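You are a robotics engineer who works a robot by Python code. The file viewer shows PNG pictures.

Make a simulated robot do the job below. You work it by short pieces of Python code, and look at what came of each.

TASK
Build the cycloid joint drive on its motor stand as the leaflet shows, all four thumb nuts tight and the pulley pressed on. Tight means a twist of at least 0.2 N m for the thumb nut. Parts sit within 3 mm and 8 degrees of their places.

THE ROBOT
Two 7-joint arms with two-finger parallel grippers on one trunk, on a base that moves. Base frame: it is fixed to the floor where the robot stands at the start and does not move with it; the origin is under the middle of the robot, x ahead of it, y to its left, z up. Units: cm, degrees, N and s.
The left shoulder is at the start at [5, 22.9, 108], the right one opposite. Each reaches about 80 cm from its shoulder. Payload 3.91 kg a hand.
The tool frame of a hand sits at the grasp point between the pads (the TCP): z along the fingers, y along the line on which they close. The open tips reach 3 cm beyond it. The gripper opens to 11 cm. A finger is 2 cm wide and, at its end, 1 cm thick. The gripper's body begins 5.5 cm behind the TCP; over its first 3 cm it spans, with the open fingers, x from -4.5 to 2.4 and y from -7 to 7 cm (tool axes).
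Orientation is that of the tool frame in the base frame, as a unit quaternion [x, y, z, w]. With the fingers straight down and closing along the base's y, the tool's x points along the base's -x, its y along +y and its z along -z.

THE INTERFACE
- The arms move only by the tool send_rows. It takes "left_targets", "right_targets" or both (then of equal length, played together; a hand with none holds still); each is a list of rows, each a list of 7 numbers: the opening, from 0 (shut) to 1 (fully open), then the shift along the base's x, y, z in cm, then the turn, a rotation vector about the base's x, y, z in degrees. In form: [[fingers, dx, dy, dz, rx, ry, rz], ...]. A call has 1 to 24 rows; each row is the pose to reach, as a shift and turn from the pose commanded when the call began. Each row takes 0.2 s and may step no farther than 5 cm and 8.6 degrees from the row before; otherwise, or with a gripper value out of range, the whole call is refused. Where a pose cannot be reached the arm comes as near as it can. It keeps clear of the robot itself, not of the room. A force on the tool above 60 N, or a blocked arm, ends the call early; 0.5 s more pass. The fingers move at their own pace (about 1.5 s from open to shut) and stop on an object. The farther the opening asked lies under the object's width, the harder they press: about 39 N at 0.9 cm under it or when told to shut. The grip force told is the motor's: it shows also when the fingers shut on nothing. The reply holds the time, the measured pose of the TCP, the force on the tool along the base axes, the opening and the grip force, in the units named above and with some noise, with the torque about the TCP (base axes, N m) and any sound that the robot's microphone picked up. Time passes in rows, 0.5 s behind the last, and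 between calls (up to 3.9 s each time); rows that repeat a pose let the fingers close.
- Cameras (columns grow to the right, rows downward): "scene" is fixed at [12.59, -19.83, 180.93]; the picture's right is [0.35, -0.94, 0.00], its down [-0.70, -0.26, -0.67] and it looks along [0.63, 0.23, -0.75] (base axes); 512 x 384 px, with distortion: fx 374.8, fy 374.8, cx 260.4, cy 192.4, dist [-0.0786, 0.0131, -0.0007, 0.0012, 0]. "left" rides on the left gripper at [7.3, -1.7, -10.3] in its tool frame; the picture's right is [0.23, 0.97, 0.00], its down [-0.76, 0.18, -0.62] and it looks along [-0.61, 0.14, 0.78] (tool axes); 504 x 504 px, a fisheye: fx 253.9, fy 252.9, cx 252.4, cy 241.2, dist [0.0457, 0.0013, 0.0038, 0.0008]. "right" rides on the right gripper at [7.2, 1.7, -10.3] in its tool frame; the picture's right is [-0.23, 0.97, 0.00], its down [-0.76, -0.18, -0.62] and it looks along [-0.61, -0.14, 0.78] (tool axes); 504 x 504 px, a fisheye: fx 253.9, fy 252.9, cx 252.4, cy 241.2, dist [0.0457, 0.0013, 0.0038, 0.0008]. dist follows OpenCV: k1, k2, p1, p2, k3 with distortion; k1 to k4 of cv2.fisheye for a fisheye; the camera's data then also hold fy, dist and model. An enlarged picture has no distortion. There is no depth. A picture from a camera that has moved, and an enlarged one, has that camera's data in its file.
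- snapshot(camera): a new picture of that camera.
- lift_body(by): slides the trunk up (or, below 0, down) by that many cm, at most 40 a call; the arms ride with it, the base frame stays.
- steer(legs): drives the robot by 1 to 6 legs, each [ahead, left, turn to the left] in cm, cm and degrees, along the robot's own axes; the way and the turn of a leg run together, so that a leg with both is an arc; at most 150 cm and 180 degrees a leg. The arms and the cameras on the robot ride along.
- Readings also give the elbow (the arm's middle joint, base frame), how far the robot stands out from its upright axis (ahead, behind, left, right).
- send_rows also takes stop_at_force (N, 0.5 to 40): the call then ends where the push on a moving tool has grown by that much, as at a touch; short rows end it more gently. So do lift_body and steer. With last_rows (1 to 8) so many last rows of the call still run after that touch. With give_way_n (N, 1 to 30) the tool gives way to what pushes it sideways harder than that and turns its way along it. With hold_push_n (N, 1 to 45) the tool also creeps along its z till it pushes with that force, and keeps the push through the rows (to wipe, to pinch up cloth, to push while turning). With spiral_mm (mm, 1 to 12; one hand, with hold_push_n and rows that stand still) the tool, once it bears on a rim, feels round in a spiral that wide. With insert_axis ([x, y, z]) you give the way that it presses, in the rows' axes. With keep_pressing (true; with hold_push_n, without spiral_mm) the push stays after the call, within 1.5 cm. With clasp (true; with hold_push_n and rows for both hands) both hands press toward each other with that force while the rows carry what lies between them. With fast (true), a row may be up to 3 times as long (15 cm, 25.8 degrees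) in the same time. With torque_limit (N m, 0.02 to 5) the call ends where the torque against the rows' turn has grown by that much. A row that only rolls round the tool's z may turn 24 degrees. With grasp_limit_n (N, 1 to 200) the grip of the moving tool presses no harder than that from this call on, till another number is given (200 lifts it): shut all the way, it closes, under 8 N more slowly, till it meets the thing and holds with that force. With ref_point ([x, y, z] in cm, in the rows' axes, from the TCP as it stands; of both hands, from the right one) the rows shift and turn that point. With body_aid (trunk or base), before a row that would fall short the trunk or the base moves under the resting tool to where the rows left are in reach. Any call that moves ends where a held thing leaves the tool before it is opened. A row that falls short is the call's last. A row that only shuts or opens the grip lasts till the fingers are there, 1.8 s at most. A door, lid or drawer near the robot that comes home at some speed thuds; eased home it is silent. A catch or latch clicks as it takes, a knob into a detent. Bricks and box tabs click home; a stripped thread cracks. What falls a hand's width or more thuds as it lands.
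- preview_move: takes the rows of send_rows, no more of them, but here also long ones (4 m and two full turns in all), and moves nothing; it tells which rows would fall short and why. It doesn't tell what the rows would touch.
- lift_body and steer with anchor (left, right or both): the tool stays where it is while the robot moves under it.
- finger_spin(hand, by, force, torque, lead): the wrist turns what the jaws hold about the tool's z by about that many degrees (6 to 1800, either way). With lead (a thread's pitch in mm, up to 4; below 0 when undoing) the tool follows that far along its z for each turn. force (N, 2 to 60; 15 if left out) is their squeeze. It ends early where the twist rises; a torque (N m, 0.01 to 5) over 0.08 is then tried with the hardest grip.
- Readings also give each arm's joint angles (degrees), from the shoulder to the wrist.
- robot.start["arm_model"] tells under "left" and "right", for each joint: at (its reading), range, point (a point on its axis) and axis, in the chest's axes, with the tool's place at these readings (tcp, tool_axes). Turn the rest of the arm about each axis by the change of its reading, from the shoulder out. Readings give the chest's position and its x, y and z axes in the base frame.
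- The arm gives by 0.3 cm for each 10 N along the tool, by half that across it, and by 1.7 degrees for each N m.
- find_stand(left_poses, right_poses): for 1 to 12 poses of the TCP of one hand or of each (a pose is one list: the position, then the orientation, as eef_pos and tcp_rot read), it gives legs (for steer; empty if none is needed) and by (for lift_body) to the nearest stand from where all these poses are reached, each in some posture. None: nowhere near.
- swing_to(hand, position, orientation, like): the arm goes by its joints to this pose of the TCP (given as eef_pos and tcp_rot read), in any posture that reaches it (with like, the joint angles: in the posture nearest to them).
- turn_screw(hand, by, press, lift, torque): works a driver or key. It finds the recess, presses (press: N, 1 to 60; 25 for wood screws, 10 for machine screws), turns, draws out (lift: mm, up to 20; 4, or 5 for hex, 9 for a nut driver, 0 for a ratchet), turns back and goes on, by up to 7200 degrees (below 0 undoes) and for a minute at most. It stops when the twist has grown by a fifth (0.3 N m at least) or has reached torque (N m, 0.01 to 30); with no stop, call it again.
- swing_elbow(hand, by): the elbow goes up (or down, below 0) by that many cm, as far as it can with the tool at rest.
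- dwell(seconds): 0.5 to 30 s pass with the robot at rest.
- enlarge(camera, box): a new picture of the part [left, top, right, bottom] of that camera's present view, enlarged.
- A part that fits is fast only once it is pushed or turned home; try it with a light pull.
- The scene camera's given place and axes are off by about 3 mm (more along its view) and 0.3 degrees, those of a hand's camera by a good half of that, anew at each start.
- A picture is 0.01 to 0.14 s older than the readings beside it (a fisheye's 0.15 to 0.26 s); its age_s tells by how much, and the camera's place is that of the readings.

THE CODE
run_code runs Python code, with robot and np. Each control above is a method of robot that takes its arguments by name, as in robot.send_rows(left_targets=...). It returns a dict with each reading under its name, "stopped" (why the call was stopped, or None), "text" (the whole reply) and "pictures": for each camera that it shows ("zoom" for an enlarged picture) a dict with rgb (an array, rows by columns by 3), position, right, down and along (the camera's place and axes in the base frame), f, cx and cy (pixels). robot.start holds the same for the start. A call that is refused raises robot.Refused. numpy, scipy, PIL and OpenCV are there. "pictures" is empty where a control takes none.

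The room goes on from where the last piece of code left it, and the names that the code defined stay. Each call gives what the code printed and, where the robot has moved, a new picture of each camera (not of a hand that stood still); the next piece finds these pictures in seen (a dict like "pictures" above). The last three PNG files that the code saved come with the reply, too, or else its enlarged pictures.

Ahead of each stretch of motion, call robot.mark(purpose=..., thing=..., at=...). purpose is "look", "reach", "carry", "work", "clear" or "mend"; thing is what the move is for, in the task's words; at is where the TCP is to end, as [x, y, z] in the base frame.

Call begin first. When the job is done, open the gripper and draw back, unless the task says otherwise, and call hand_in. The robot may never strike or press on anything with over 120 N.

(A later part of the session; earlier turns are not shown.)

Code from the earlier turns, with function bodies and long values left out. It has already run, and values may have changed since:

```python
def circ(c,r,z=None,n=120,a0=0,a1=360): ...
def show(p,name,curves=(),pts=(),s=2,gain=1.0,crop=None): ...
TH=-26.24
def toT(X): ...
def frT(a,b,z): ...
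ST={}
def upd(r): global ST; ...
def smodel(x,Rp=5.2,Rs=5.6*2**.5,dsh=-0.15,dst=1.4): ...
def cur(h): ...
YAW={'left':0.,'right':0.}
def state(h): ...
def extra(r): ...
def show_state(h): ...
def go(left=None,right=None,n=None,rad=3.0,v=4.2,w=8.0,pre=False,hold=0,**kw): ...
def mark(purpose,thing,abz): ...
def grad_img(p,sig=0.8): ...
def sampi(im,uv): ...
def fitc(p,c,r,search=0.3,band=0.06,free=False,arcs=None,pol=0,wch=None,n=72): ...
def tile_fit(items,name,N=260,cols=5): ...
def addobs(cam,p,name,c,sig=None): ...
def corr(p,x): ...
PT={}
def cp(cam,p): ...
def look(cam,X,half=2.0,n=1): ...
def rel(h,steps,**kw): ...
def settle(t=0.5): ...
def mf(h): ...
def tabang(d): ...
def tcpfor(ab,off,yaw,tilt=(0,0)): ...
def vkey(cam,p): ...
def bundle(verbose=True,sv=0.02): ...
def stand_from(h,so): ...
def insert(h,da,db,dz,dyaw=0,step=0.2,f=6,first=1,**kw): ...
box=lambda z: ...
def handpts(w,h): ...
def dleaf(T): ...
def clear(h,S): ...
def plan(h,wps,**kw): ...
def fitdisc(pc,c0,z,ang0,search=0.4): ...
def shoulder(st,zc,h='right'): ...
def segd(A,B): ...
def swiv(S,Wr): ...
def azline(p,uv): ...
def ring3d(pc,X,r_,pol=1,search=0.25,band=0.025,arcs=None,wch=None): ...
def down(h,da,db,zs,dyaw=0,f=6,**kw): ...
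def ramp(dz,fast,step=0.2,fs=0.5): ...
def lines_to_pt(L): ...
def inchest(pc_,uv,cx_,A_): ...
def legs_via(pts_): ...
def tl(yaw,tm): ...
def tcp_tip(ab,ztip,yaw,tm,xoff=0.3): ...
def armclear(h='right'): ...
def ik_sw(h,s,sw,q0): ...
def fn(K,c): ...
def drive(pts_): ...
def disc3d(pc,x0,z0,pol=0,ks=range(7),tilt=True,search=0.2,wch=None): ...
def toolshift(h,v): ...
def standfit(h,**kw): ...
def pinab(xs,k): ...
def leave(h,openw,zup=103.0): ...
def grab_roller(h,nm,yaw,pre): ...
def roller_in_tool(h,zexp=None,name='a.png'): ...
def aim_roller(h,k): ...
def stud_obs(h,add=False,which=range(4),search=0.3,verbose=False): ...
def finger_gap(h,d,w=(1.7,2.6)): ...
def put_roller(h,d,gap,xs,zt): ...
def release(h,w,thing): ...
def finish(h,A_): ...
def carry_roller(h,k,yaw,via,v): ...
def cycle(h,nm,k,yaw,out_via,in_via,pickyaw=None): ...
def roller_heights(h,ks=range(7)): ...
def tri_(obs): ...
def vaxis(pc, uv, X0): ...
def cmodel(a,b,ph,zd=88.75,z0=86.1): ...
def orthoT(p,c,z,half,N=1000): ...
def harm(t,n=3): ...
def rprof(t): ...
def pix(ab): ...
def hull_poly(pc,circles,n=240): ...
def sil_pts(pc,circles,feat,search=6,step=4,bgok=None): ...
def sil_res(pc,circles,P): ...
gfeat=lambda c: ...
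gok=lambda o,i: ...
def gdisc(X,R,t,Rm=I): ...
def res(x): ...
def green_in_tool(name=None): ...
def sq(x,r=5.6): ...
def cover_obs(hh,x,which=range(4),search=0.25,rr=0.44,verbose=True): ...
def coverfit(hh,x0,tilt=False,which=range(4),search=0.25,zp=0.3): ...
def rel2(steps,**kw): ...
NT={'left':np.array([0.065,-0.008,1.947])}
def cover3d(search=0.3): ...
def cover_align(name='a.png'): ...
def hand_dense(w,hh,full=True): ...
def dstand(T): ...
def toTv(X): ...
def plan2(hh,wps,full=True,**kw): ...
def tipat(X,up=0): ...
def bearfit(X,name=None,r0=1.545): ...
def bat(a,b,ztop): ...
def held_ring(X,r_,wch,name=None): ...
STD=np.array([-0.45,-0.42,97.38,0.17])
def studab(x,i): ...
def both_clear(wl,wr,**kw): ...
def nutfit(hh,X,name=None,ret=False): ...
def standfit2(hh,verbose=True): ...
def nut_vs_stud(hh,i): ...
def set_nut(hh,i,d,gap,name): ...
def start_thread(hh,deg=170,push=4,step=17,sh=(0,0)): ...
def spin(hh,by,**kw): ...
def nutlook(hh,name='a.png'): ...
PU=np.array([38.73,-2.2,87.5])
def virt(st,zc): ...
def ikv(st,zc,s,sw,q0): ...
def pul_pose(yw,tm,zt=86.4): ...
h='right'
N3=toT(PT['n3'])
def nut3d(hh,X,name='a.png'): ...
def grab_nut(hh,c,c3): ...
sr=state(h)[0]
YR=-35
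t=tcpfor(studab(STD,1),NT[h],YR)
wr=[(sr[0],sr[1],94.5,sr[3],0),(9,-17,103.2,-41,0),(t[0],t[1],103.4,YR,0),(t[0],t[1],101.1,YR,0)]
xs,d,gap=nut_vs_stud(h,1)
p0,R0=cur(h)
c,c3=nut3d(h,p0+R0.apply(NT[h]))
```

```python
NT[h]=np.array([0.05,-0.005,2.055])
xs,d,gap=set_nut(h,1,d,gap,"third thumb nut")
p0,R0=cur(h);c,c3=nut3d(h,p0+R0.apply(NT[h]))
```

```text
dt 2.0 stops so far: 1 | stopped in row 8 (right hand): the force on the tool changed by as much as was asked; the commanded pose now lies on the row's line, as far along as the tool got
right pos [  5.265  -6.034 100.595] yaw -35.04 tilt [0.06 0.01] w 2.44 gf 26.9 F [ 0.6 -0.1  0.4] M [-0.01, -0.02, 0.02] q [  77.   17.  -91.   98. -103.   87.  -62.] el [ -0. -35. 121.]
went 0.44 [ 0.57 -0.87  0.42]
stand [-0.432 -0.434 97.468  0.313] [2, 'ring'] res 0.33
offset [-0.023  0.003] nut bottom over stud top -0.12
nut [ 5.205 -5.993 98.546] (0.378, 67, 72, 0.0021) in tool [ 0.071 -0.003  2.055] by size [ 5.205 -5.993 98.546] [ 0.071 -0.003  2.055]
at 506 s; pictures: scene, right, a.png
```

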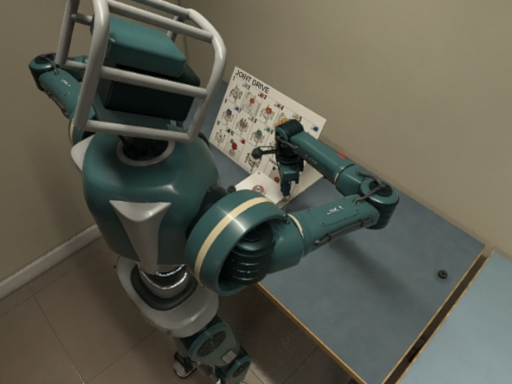

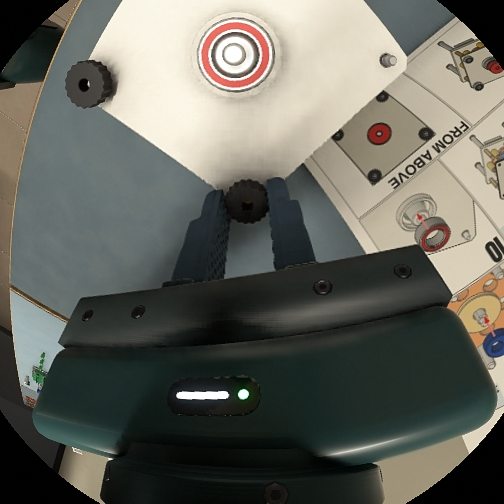

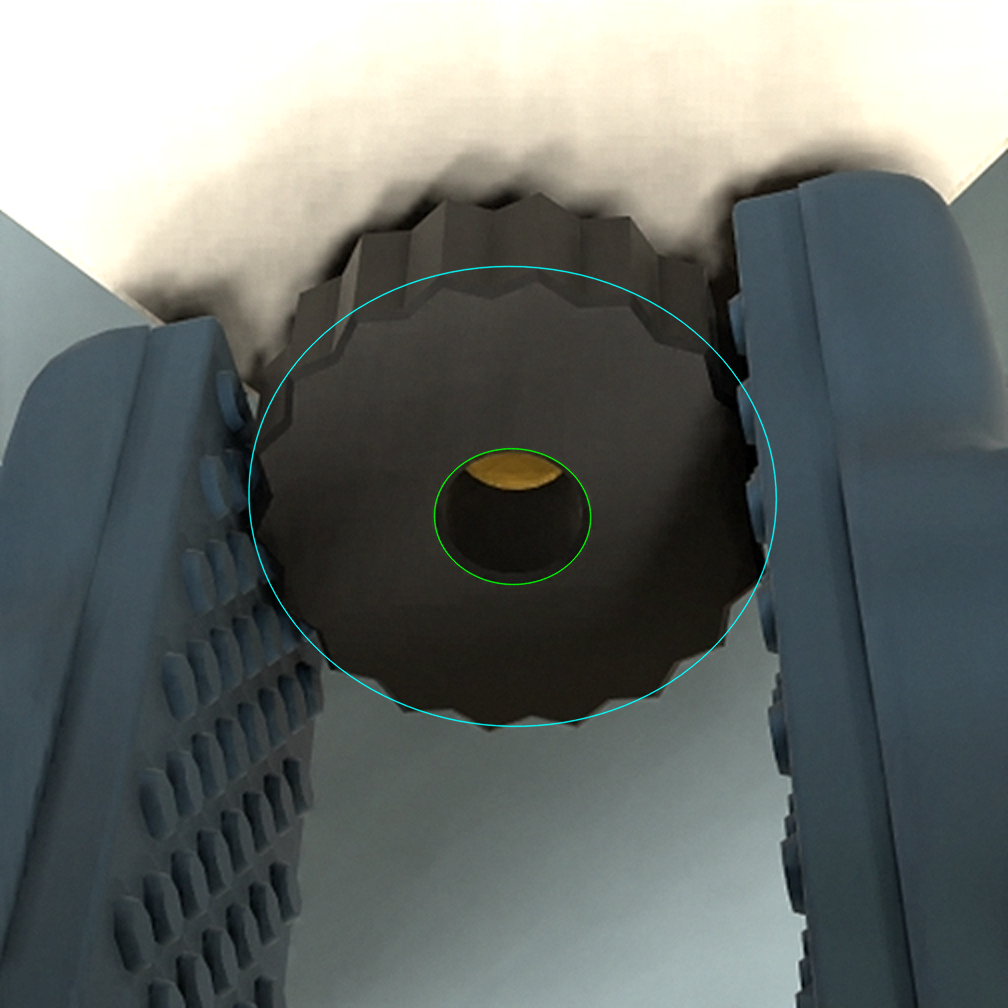

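```python
NT[h]=np.array([0.06,-0.003,2.055])
r=start_thread(h,170,sh=(0.005,-0.012))
assert not r['stopped']
r=spin(h,1800,force=15,torque=0.3,lead=1.0)
p0,R0=cur(h);c,c3=nut3d(h,p0+R0.apply([0,0,2.0]))
```

```text
dt 2.9 right joints allow a turn about the tool's z of: [80.0, -280.0] | stops so far: 1
right pos [  5.149  -5.901 100.489] yaw -205.16 tilt [ 0.25 -0.13] w 2.44 gf 27.2 F [-0.3 -1.2  2.4] M [-0.02, 0.07, 0.02] q [  65.   16.  -77.   99. -113.   98.  104.] el [ -2. -35. 116.]
sank 0.11
['time: 575.9', 'stops so far: 1', 'fingers rolled: 1140.0', 'strokes: 7']
dt 67.0 sank 0.27
right pos [  5.184  -6.116 100.221] yaw -265.33 tilt [-0.46 -0.36] w 3.92 gf 0.0 F [-0.7 -1.3  0. ] M [0.0, 0.0, -0.01] q [  61.   15.  -73.   98. -117.  102.  163.] el [ -3. -34. 114.]
nut [ 5.176 -6.145 98.221] (0.365, 51, 72, 0.0041) in tool [0.012 0.021 2.   ] by size [ 5.225 -5.891 97.782] [-0.241 -0.046  2.437]
at 576 s; pictures: scene, right, a.png
```

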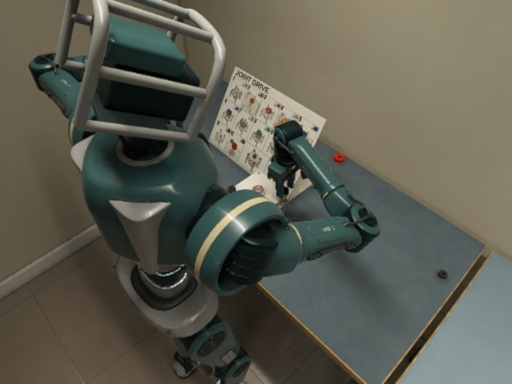

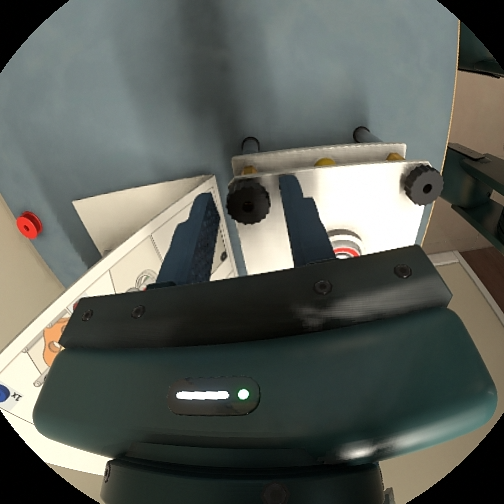

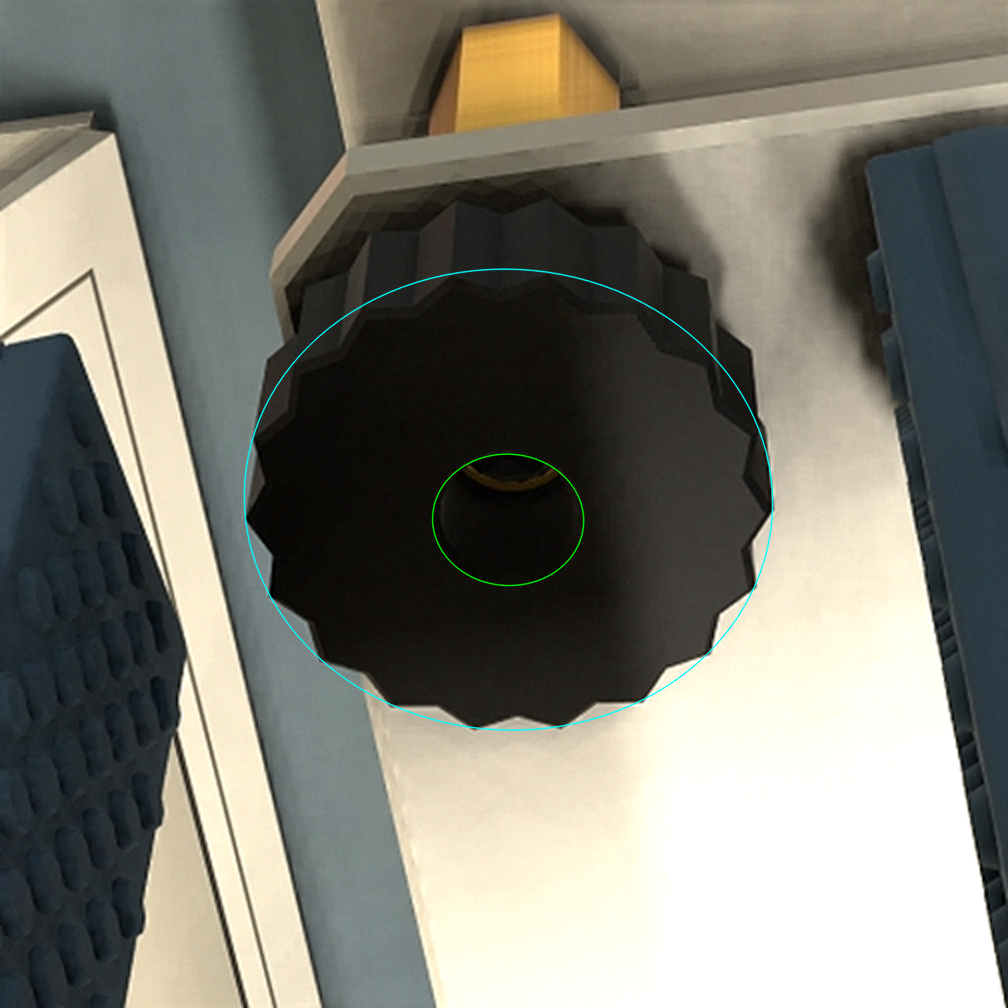

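```python
Rp2=look(h,frT(*PU),2.6);show(cp(h,Rp2),'b.png',gain=1.2,curves=[circ(frT(*PU),2.0),circ(frT(PU[0],PU[1],86.1),2.0)])
r=spin(h,900,force=15,torque=0.3,lead=1.0)
p0,R0=cur(h);c,c3=nut3d(h,p0+R0.apply([0,0,2.0]))
xs=standfit2(h)
```

```text
['time: 621.5', 'stops so far: 1', 'fingers rolled: 429.0', 'strokes: 5', 'stopped: the twist at the wrist rose to the torque asked for']
dt 45.6 sank 0.02
right pos [  5.102  -5.958 100.204] yaw -93.86 tilt [ 0.08 -0.2 ] w 3.87 gf 0.0 F [ 0.2 -1.1  0.9] M [-0.01, 0.01, 0.01] q [  76.   17.  -90.   98. -104.   88.   -3.] el [ -1. -36. 121.]
nut [ 4.783 -6.601 98.204] (0.374, 35, 72, 0.0067) in tool [-0.666 -0.282  1.998] by size [ 4.754 -6.683 98.073] [-0.75  -0.306  2.129]
stand [-0.524 -0.46  97.386  0.057] ['n0', 'ring'] res 1.00
at 622 s; pictures: scene, right, b.png, a.png
```

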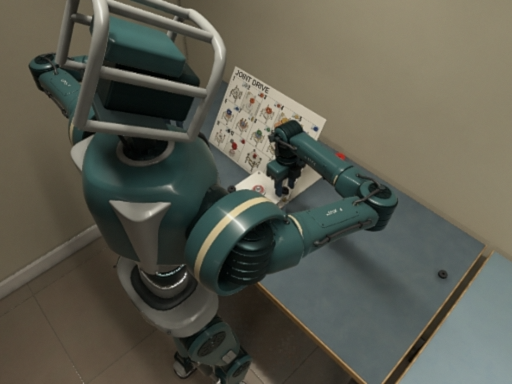

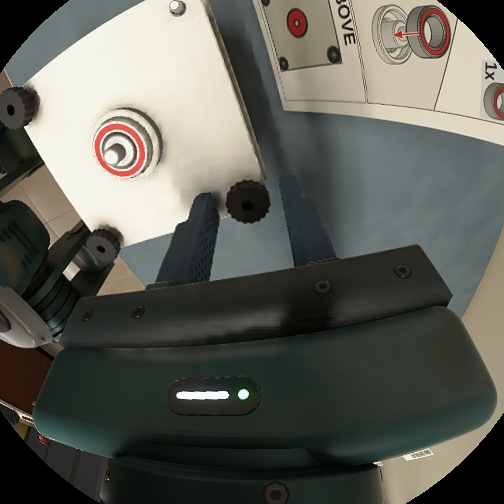

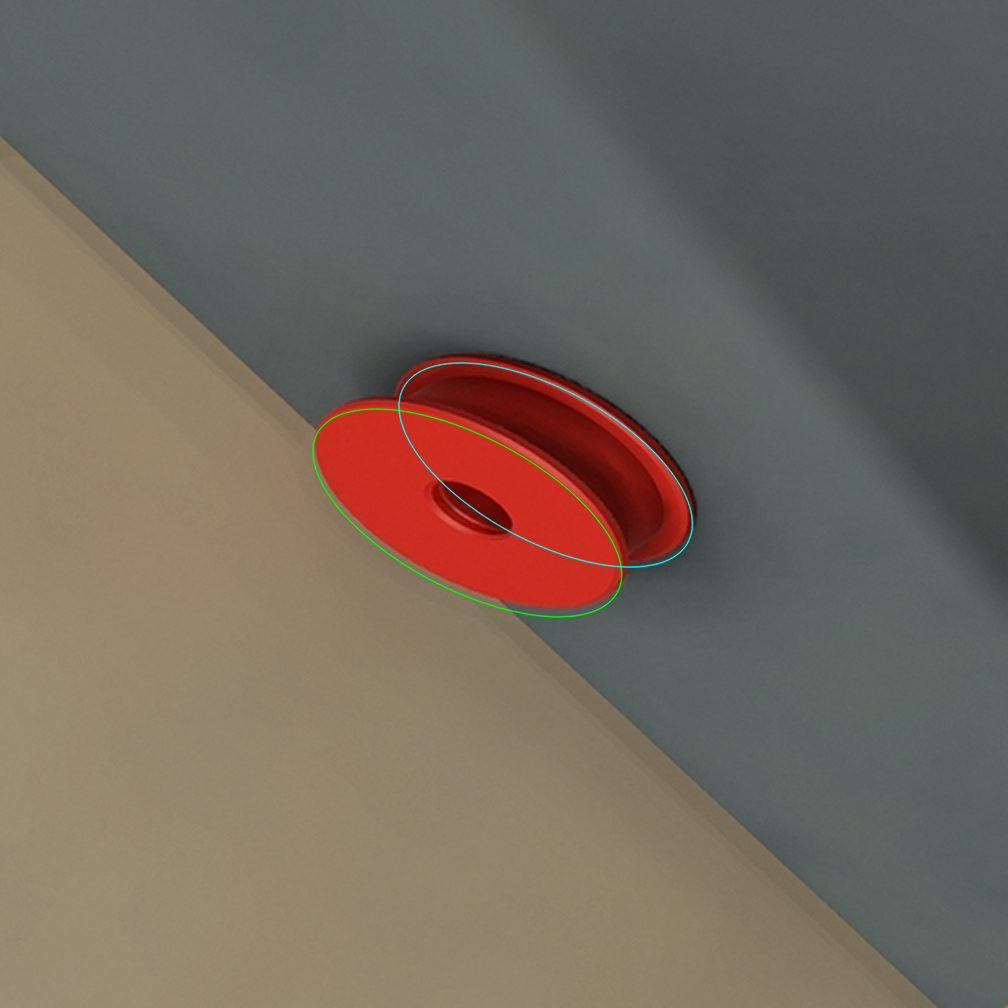

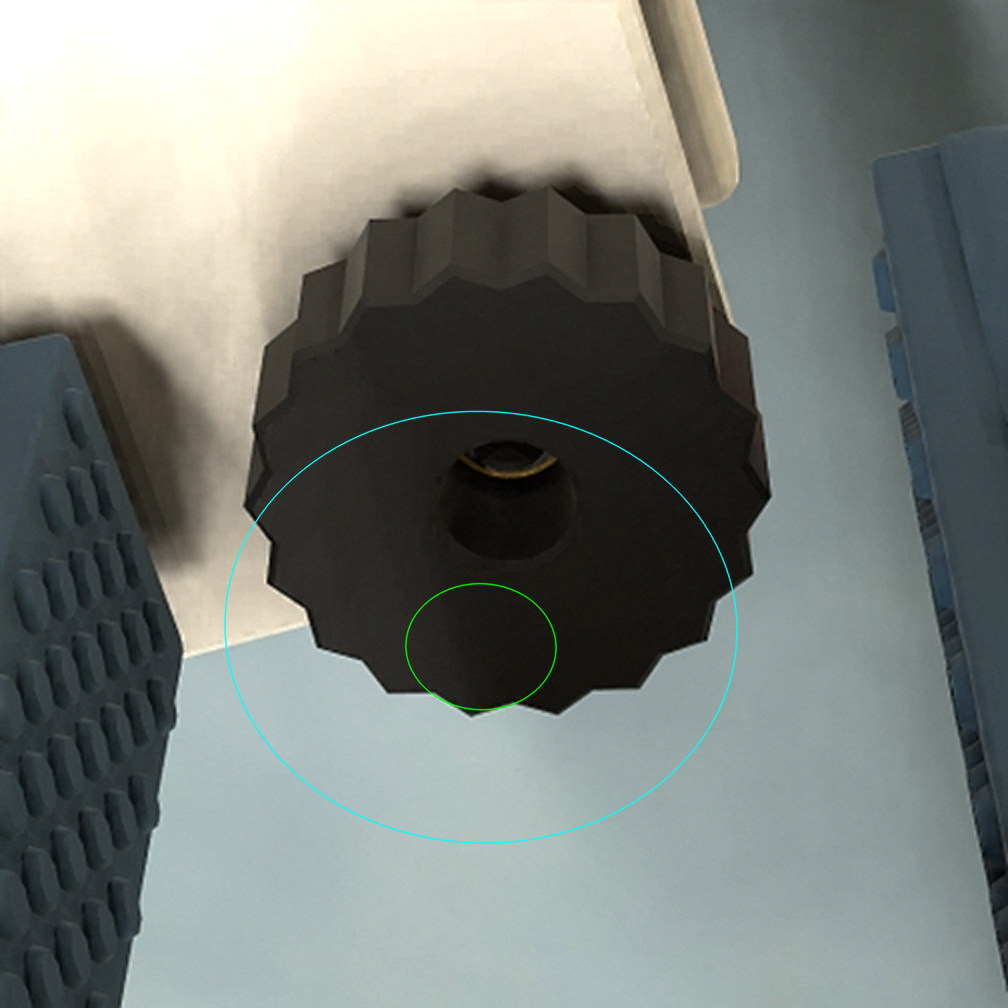

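```python
YAW[h]=-93.9;NUTS=[3,0,1]
p0,R0=cur(h);X=smodel(xs,dst=0)[9]+[0,0,0.55]
pc=cp(h,look(h,X,1.8))
c=fitc(pc,X,1.2,search=0.25,band=0.12,free=True,pol=-1,arcs=[(TH+250-75,TH+250+75)]);print(toT(c)-toT(X),fitc.info)
show(pc,'a.png',curves=[circ(X,0.378),circ(X-[0,0,0.08],1.28),circ(X-[0,0,0.93],1.28)],gain=2.2)
sr=state(h)[0];N4=toT(PT['n4'])+[-0.15,-0.12,0]
wr=[(sr[0],sr[1],103.8,sr[3],3.9),(12,-25,104,-82,4.6),(N4[0],N4[1],103,-65,4.6)]
plan2(h,wr,rad=2.2,v=4.4)
```

```text
[0.026 0.063 0.   ] (1.236, 30, 30, 0.0225)
leaflet [ 7.1  7.8  8.4  9.6 11.2 11.7 13.5 16.  19.1 22.6 26.2 30.  33.6 36.4 38.1] 
stand [ 1.1  2.6  3.5  5.7  9.  13.  17.1 20.5 23.2 26.4 29.8 33.4 36.9 39.6 41.2] 
wall 14.8
N 15 every row is in reach
at 622 s; pictures: scene, a.png
```

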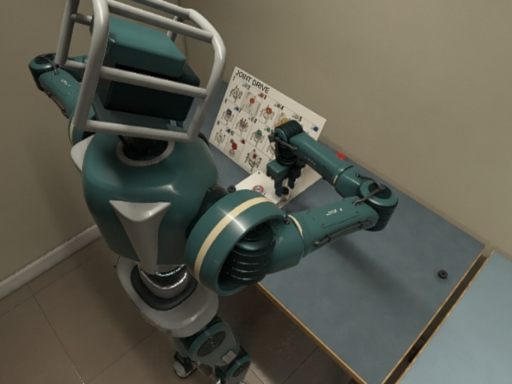

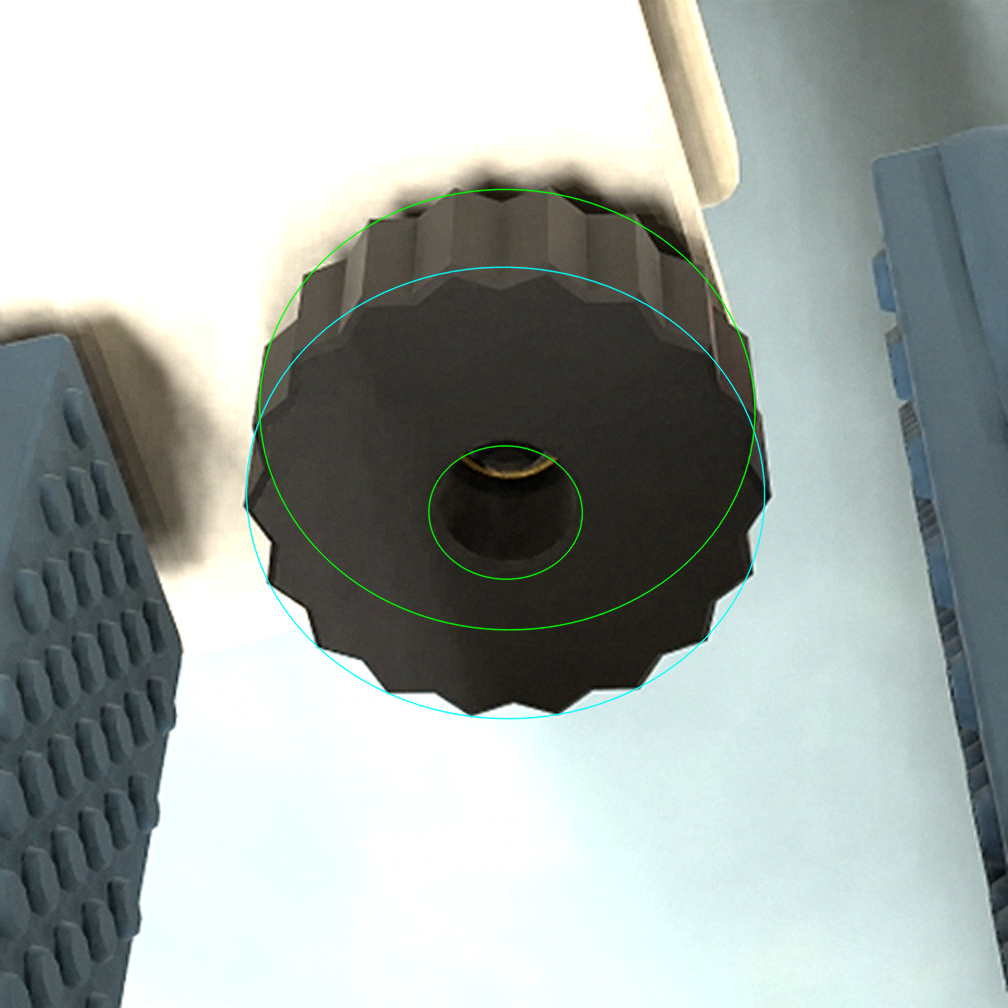

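```python
wr=[(sr[0],sr[1],103.8,sr[3],3.9),(12,-25,103,-82,4.6),(N4[0],N4[1],97.3,-65,4.6)]
go(right=wr,pre=True,rad=2.2,v=4.4)
mark("reach","fourth thumb nut",(N4[0],N4[1],89.35))
go(right=wr,rad=2.2,v=4.4);settle()
c,c3=nut3d(h,frT(N4[0],N4[1],87.32));print(toT(ST['chest position']))
```

```text
N 15 every row is in reach
>> right joints allow a turn about the tool's z of: [290.0, -50.0] | stops so far: 1
right pos [ 22.356 -53.673  97.436] yaw -64.96 tilt [-0.07  0.19] w 4.54 gf 0.0 F [ 0.6  0.6 -0.4] M [-0.01, -0.01, -0.02] q [  75.   44.  -83.   36.  -93.   79. -122.] el [ -7. -49. 122.]
nut [ 22.215 -53.336  87.32 ] (0.373, 72, 72, 0.0022) in tool [0.249 0.157 9.995] by size [ 22.232 -53.43   87.049] [ 0.157  0.133 10.266]
[-35.512  -6.01  128.32 ]
at 625 s; pictures: scene, right, a.png
```

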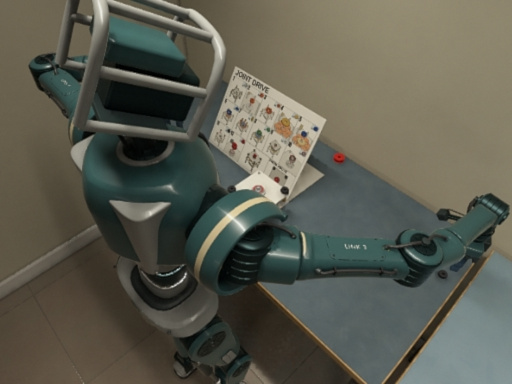

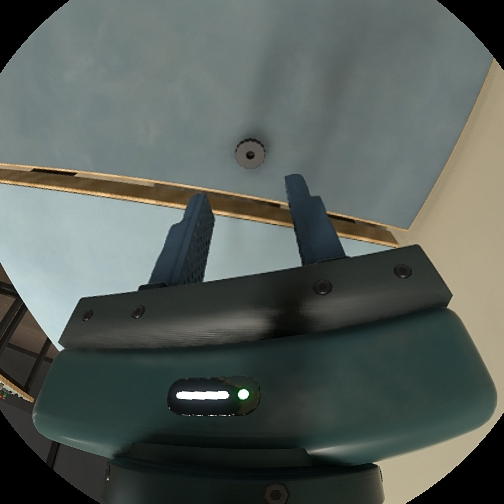

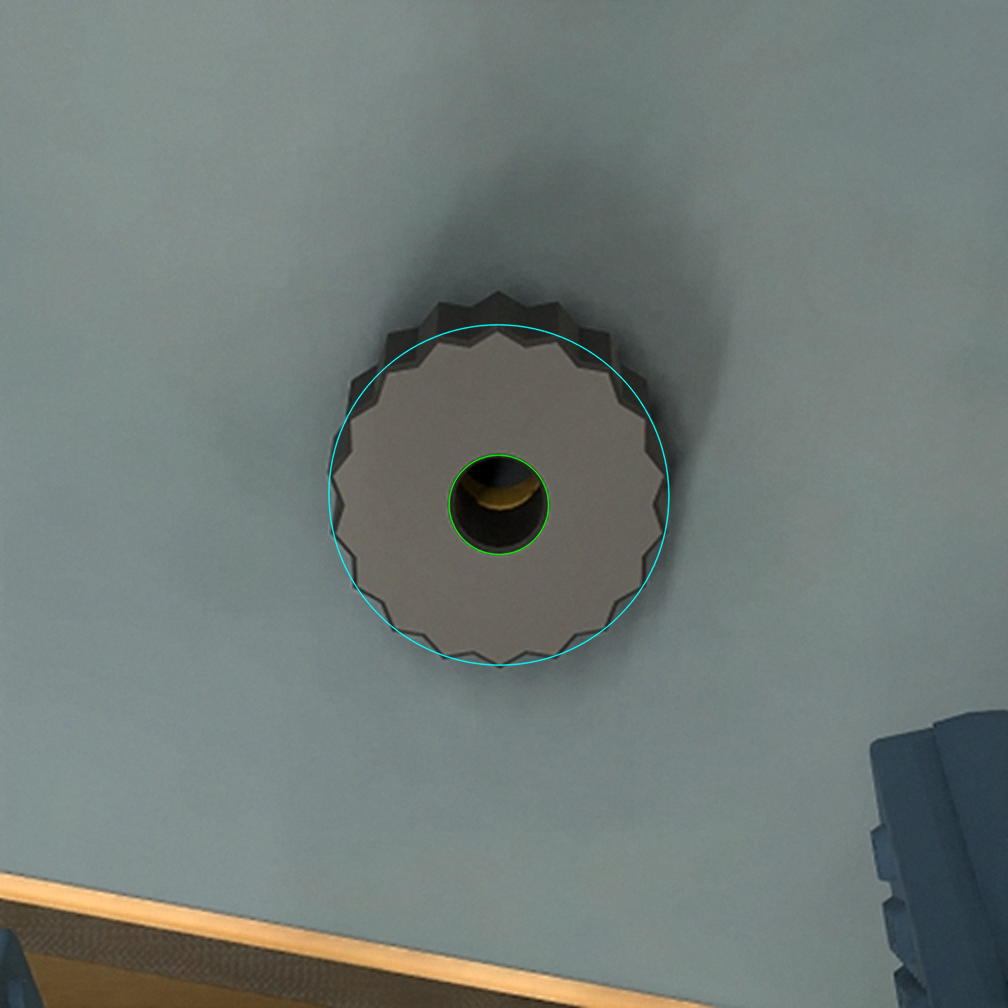

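```python
r=upd(robot.lift_body(by=-7.1));print(extra(r),r['stopped'])
settle();show_state(h);show_state('left');print(toT(ST['chest position']))
c,c3=nut3d(h,frT(22.22,-53.36,87.32))
```

```text
stops so far: 1 None
right pos [ 22.238 -53.637  90.158] yaw -64.96 tilt [-0.08  0.13] w 4.54 gf 0.1 F [-0.3 -0.5  0.7] M [-0.02, -0.01, -0.02] q [  76.   44.  -86.   37.  -91.   79. -121.] el [ -7. -48. 115.]
left pos [ -7.249  31.029 101.966] yaw 20.20 tilt [0.14 0.15] w 3.71 gf 0.0 F [-0.3  0.1 -0.4] M [0.02, -0.03, 0.04] q [  61.   95.  -62.  134.  -89.   88. -122.] el [-32.  48. 122.]
[-35.499  -6.082 120.72 ]
nut [ 22.289 -53.336  87.32 ] (0.372, 72, 72, 0.001) in tool [0.252 0.181 2.838] by size [ 22.31  -53.449  87.109] [0.141 0.153 3.049]
at 627 s; pictures: scene, right, left, a.png
```

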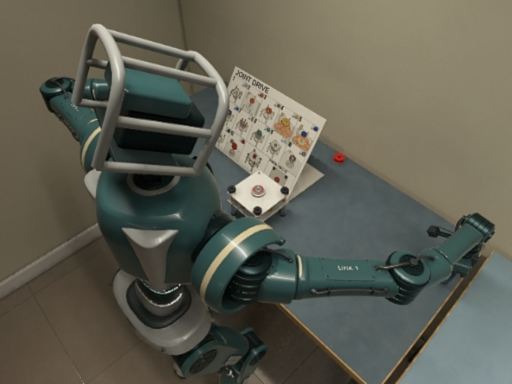

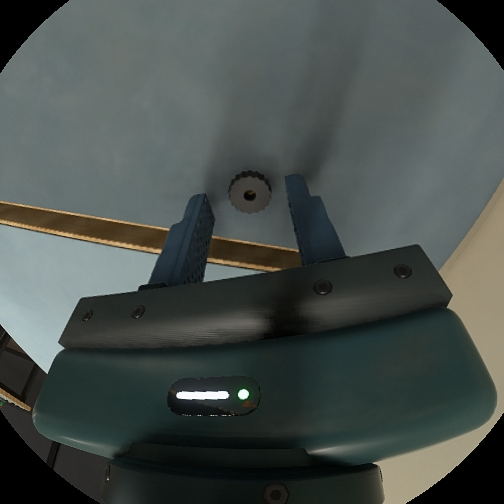

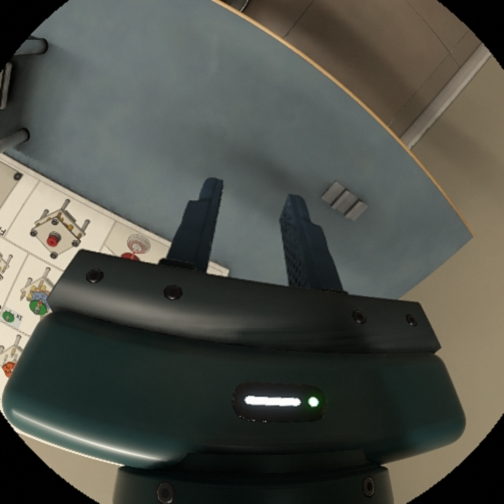

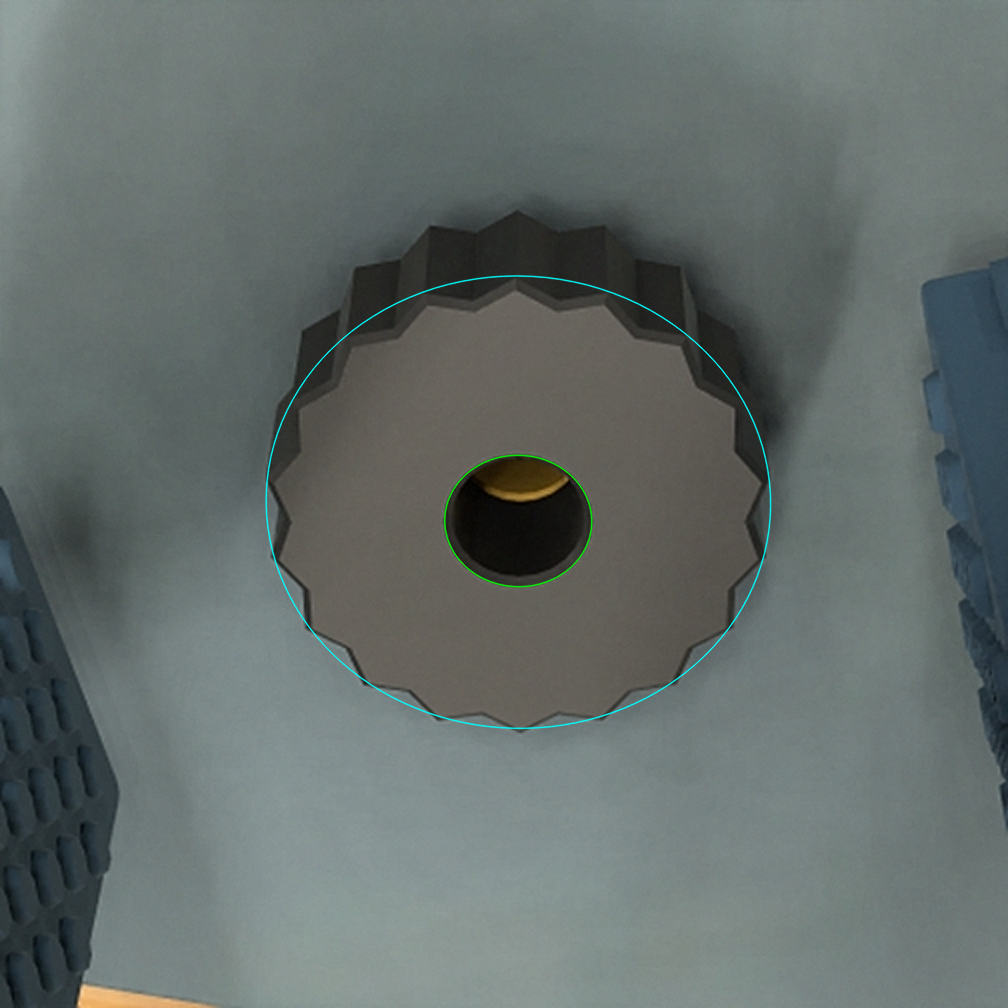

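```python
grab_nut(h,(c+c3)/2,c3)
sr=state(h)[0];YR=20;t=tcpfor(studab(STD,2),NT[h],YR)
wr=[(sr[0],sr[1],94.5,sr[3],0),(10,-17,104,-12,0),(t[0],t[1],104.0,YR,0),(t[0],t[1],101.1,YR,0)]
plan2(h,wr,rad=2.0,v=4.4)
```

```text
dt 1.2 stops so far: 1
right pos [ 22.187 -53.339  89.247] yaw -65.02 tilt [ 0.12 -0.05] w 2.48 gf 26.1 F [ 0.5 -0.2  0.7] M [-0.03, 0.01, 0.0] q [  75.   43.  -86.   36.  -91.   78. -121.] el [ -7. -48. 115.]
nut [ 22.185 -53.36   87.214] (0.377, 70, 72, 0.0013) in tool [-0.027 -0.004  2.039] by size [ 22.189 -53.38   87.182] [-0.046 -0.009  2.071]
[-0.036 -0.007  2.055] [0.06 0.23 0.02]
leaflet [38.6 38.5 36.2 32.6 29.4 26.5 24.2 21.1 17.7 15.  11.8  9.   8.   7.9  8.2  8.6  9.2  8.9  8.3] 
stand [38.6 38.7 36.7 32.7 29.  25.7 22.7 20.3 18.5 15.4 11.7  8.2  5.1  3.8  3.6  3.8  3.5  2.1  1.1] 
wall 14.9
N 19 every row is in reach
at 629 s; pictures: scene, right, a.png
```

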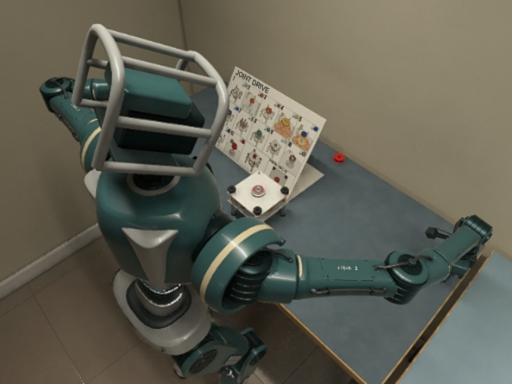

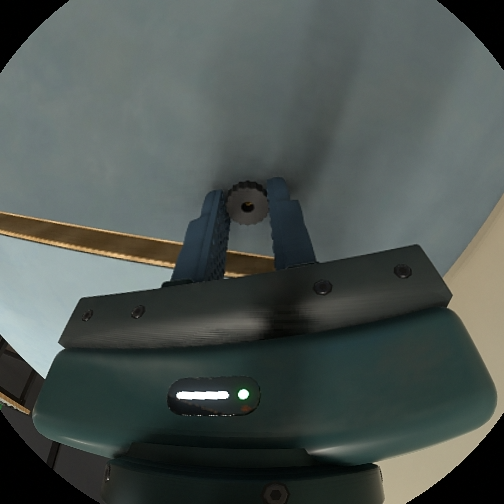

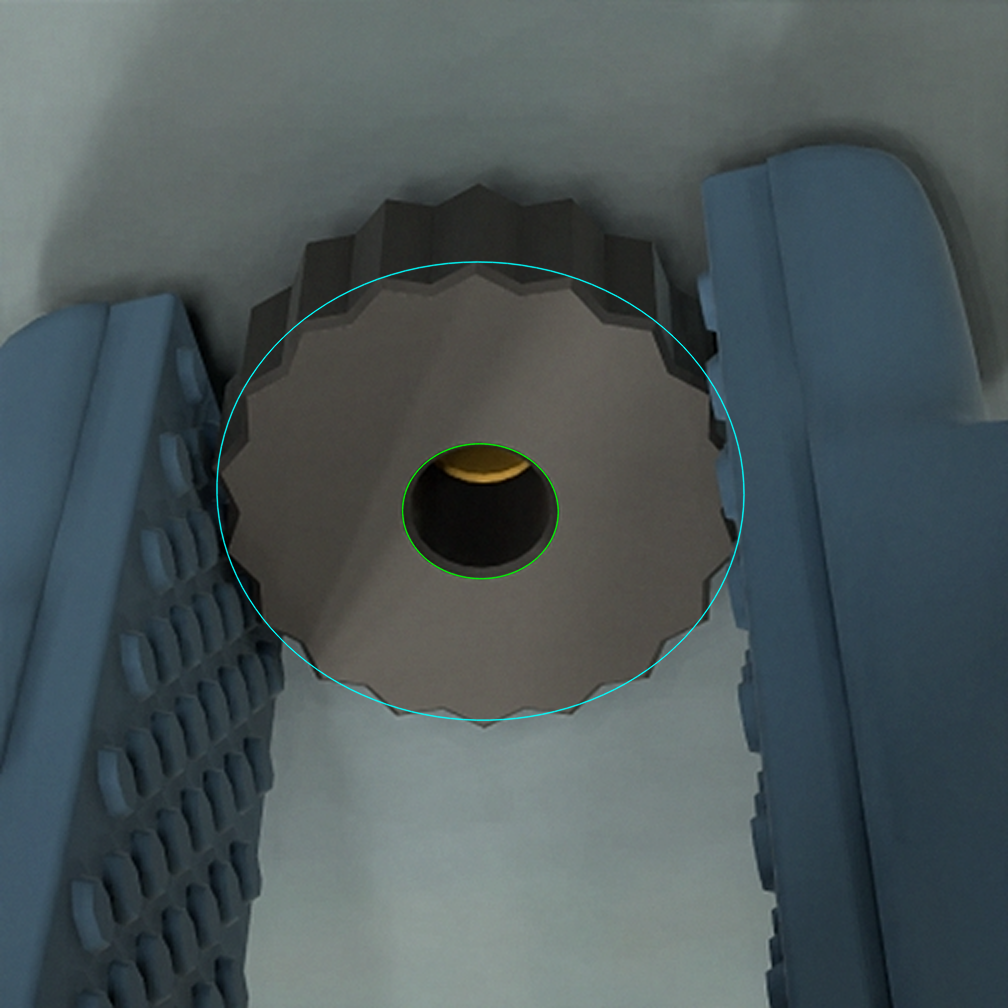

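```python
mark("carry","fourth thumb nut",(t[0],t[1],100.5))
go(right=wr,rad=2.0,v=4.4);settle()
def nut_ring(pc,X):
    """nut top centre from its hole, or None"""
    c=fitc(pc,X,0.36,search=0.25,band=0.04,free=True,pol=-1);c=fitc(pc,c,0.378,search=0.035,band=0.012,free=True,pol=-1);return c,fitc.info
xs,d,gap=nut_vs_stud(h,2)
p0,R0=cur(h);c,c3=nut3d(h,p0+R0.apply(NT[h]))
# cross-check with the cover's edges beside the stud
pc=cp(h,look(h,p0+R0.apply([0,0,3.5]),4.5))
cx=np.r_[xs[0]-0.03,xs[1]-0.03,xs[2]-0.7,xs[3]];E=sq(cx,6.72)
show(pc,'b.png',curves=[np.linspace(E[1],E[2],30),np.linspace(E[2],E[3],30)])
```

```text
>> right joints allow a turn about the tool's z of: [290.0, -50.0] | stops so far: 1
right pos [  5.139   5.037 101.327] yaw 19.75 tilt [-0.19 -0.22] w 2.48 gf 26.8 F [ 0.4  0.4 -0.8] M [0.01, -0.02, -0.01] q [  87.   -3.  -88.   82.  -93.   92. -114.] el [  1. -25. 120.]
stand [-0.485 -0.389 97.535  0.188] ['n1', 'ring'] res 1.08
offset [-0.077  0.231] nut bottom over stud top 0.54
nut [ 5.166  5.    99.28 ] (0.381, 60, 72, 0.0019) in tool [-0.032 -0.007  2.055] by size [ 5.107  4.996 99.376] [0.024 0.008 1.958]
at 634 s; pictures: scene, right, a.png, b.png
```

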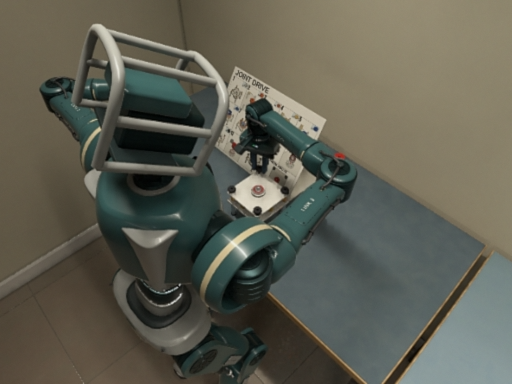

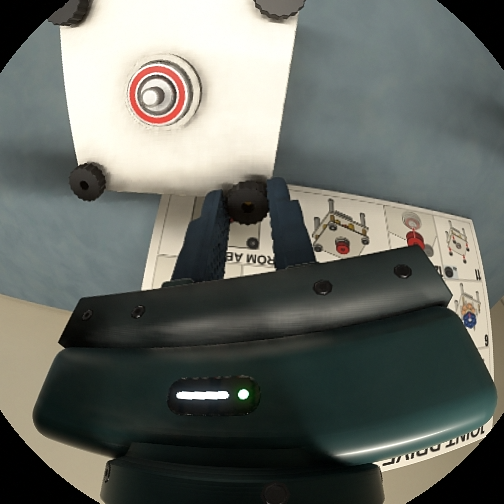

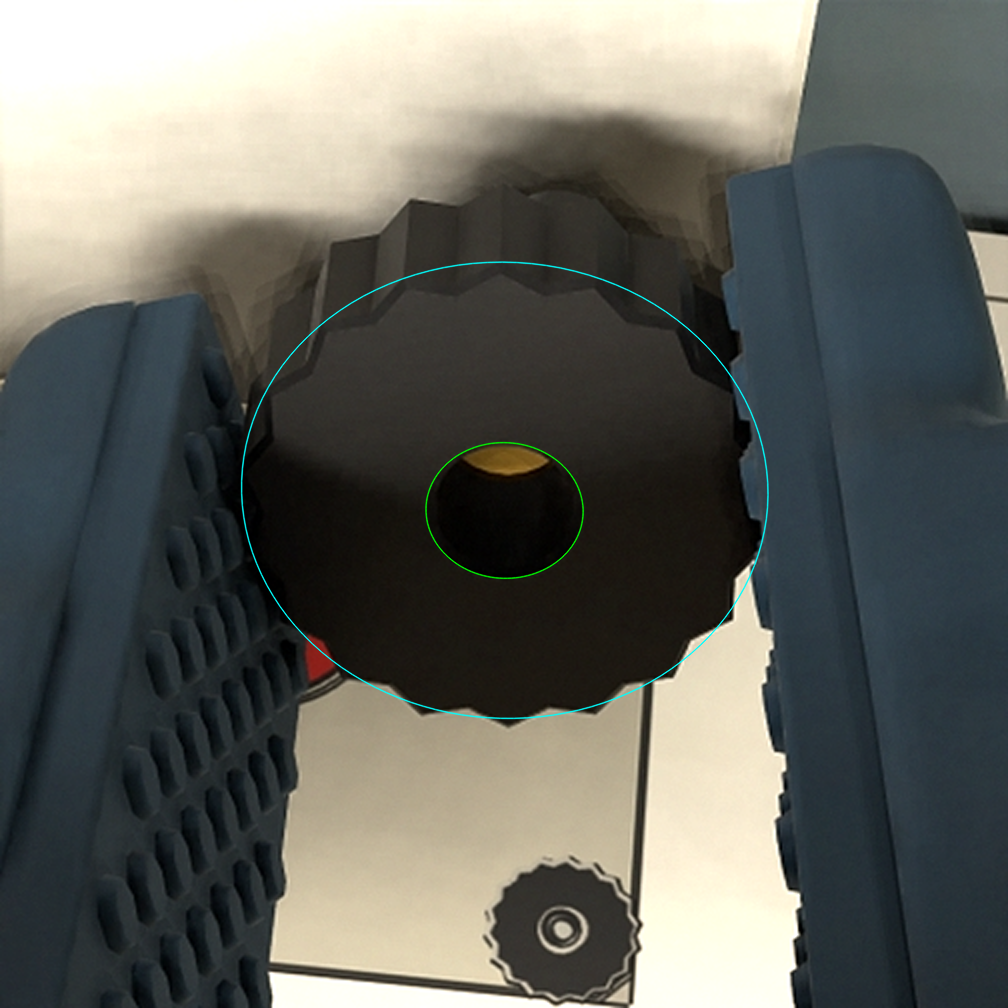

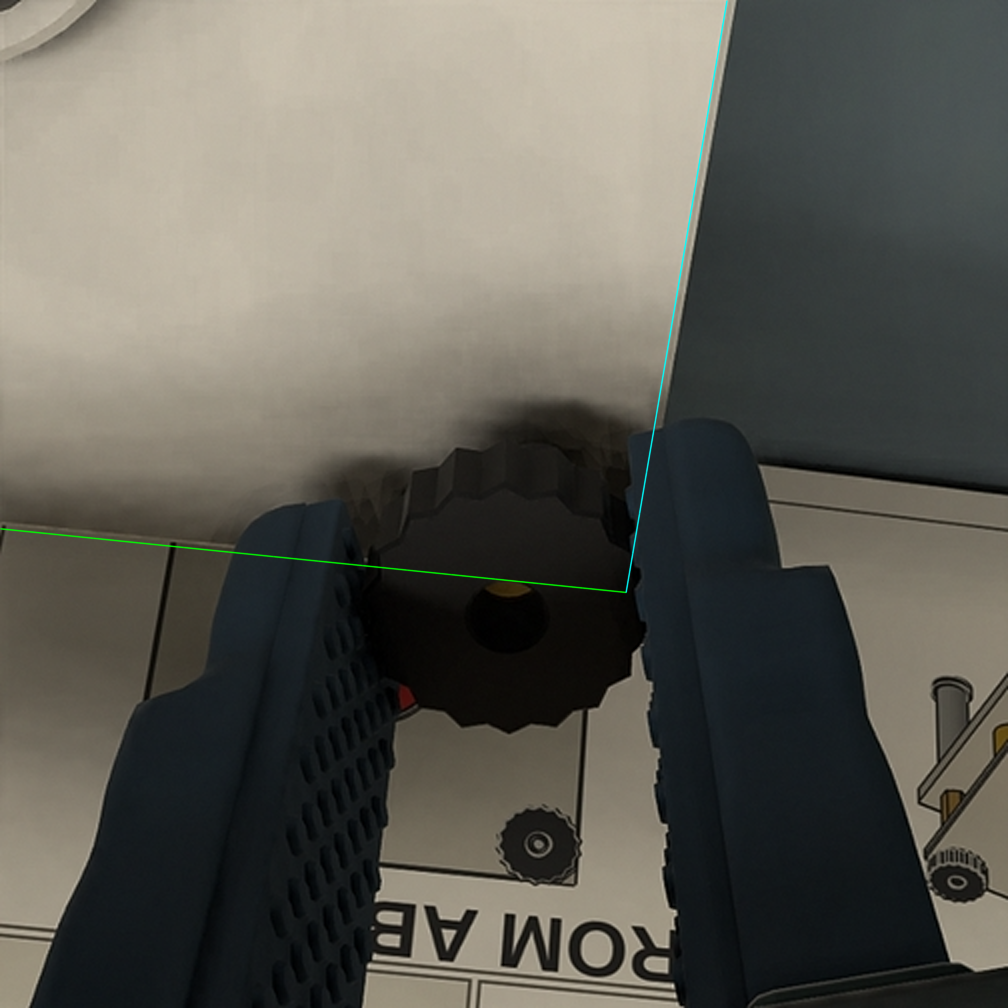

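```python
xs,d,gap=set_nut(h,2,np.array([-0.085,0.235]),gap,"fourth thumb nut")
p0,R0=cur(h);c,c3=nut3d(h,p0+R0.apply(NT[h]))
```

```text
dt 2.0 stops so far: 1 | stopped in row 8 (right hand): the force on the tool changed by as much as was asked; the commanded pose now lies on the row's line, as far along as the tool got
right pos [  5.067   5.153 100.574] yaw 19.67 tilt [-0.32 -0.28] w 2.48 gf 26.0 F [-0.7 -0.4 -0.8] M [-0.04, 0.04, 0.0] q [  87.   -4.  -89.   81.  -94.   91. -114.] el [  0. -24. 119.]
went 0.76 [-0.73 -1.19 -0.07]
stand [-0.483 -0.53  97.57   0.32 ] ['n1', 'ring'] res 1.20
offset [-0.031 -0.033] nut bottom over stud top -0.25
nut [ 5.091  5.132 98.522] (0.379, 60, 72, 0.001) in tool [-0.013 -0.009  2.055] by size [ 5.071  5.13  98.555] [ 0.006 -0.004  2.022]
at 636 s; pictures: scene, right, a.png
```

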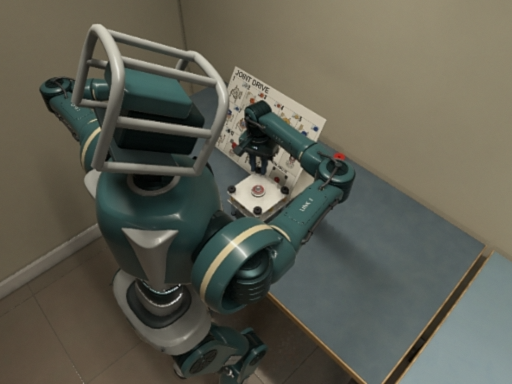

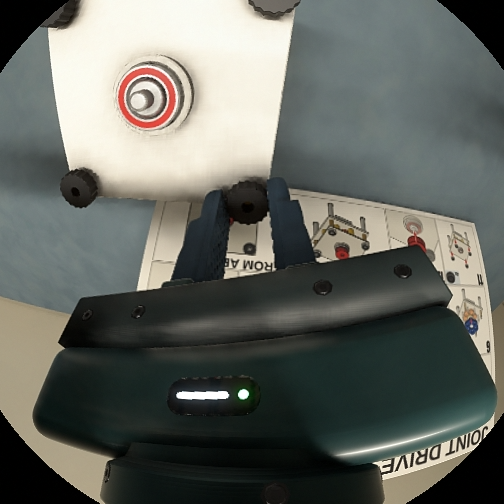

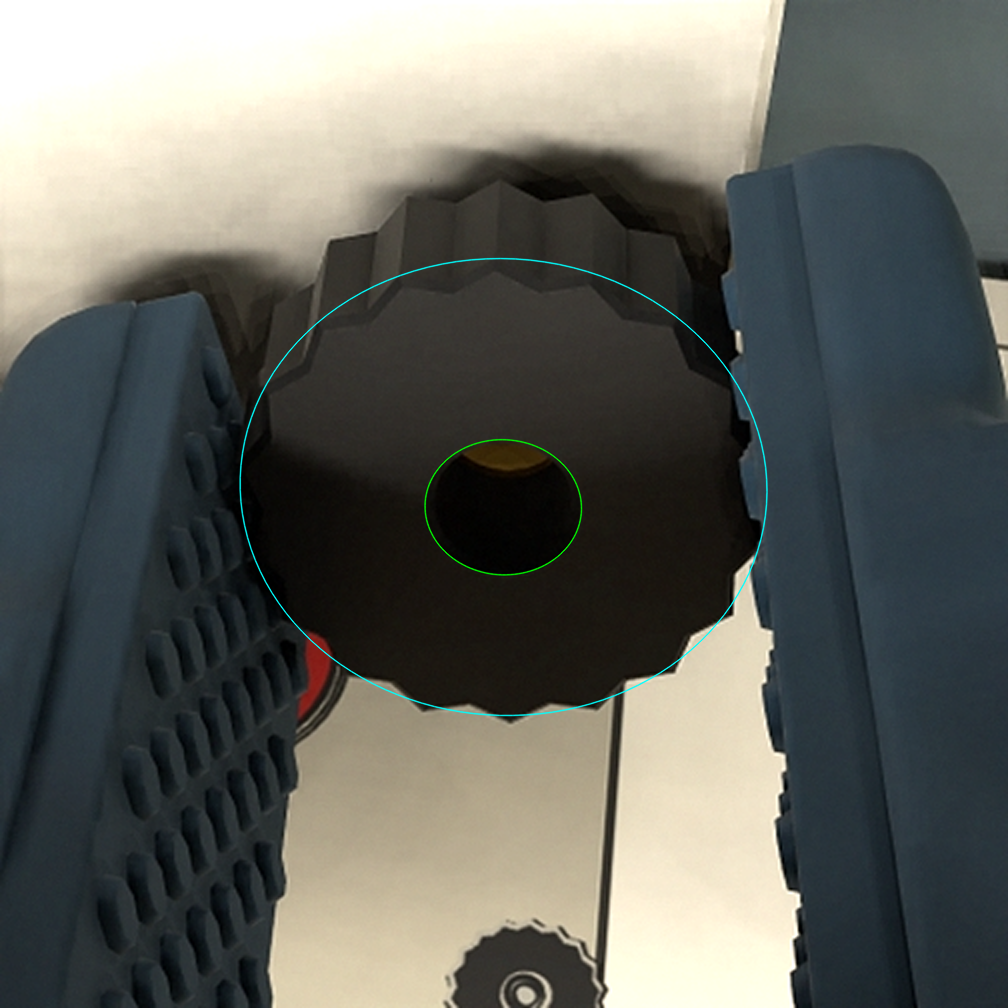

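```python
NT[h]=np.array([-0.01,-0.006,2.05])
r=start_thread(h,170,sh=(-0.012,-0.02))
assert not r['stopped']
r=spin(h,1800,force=15,torque=0.3,lead=1.0)
p0,R0=cur(h);pc=cp(h,look(h,p0+R0.apply([0,0,2.3]),1.8));show(pc,'a.png',gain=1.8)
```

```text
dt 2.9 right joints allow a turn about the tool's z of: [120.0, -220.0] | stops so far: 1
right pos [  5.122   5.366 100.424] yaw -150.15 tilt [-0.57 -0.15] w 2.48 gf 26.2 F [-1.8 -2.   5.3] M [-0.05, 0.1, 0.04] q [ 84.  -4. -86.  81. -97.  94.  55.] el [  0. -24. 118.]
sank 0.15
['time: 706.8', 'stops so far: 1', 'fingers rolled: 1180.0', 'strokes: 8']
dt 67.6 sank 0.31
right pos [  5.204   5.172 100.11 ] yaw -250.94 tilt [-0.91  0.26] w 3.98 gf 0.1 F [ 0.6 -0.5 -0.2] M [-0.02, 0.0, -0.02] q [ 89.  -4. -92.  80. -90.  89. 156.] el [  1. -24. 120.]
at 707 s; pictures: scene, right, a.png
```

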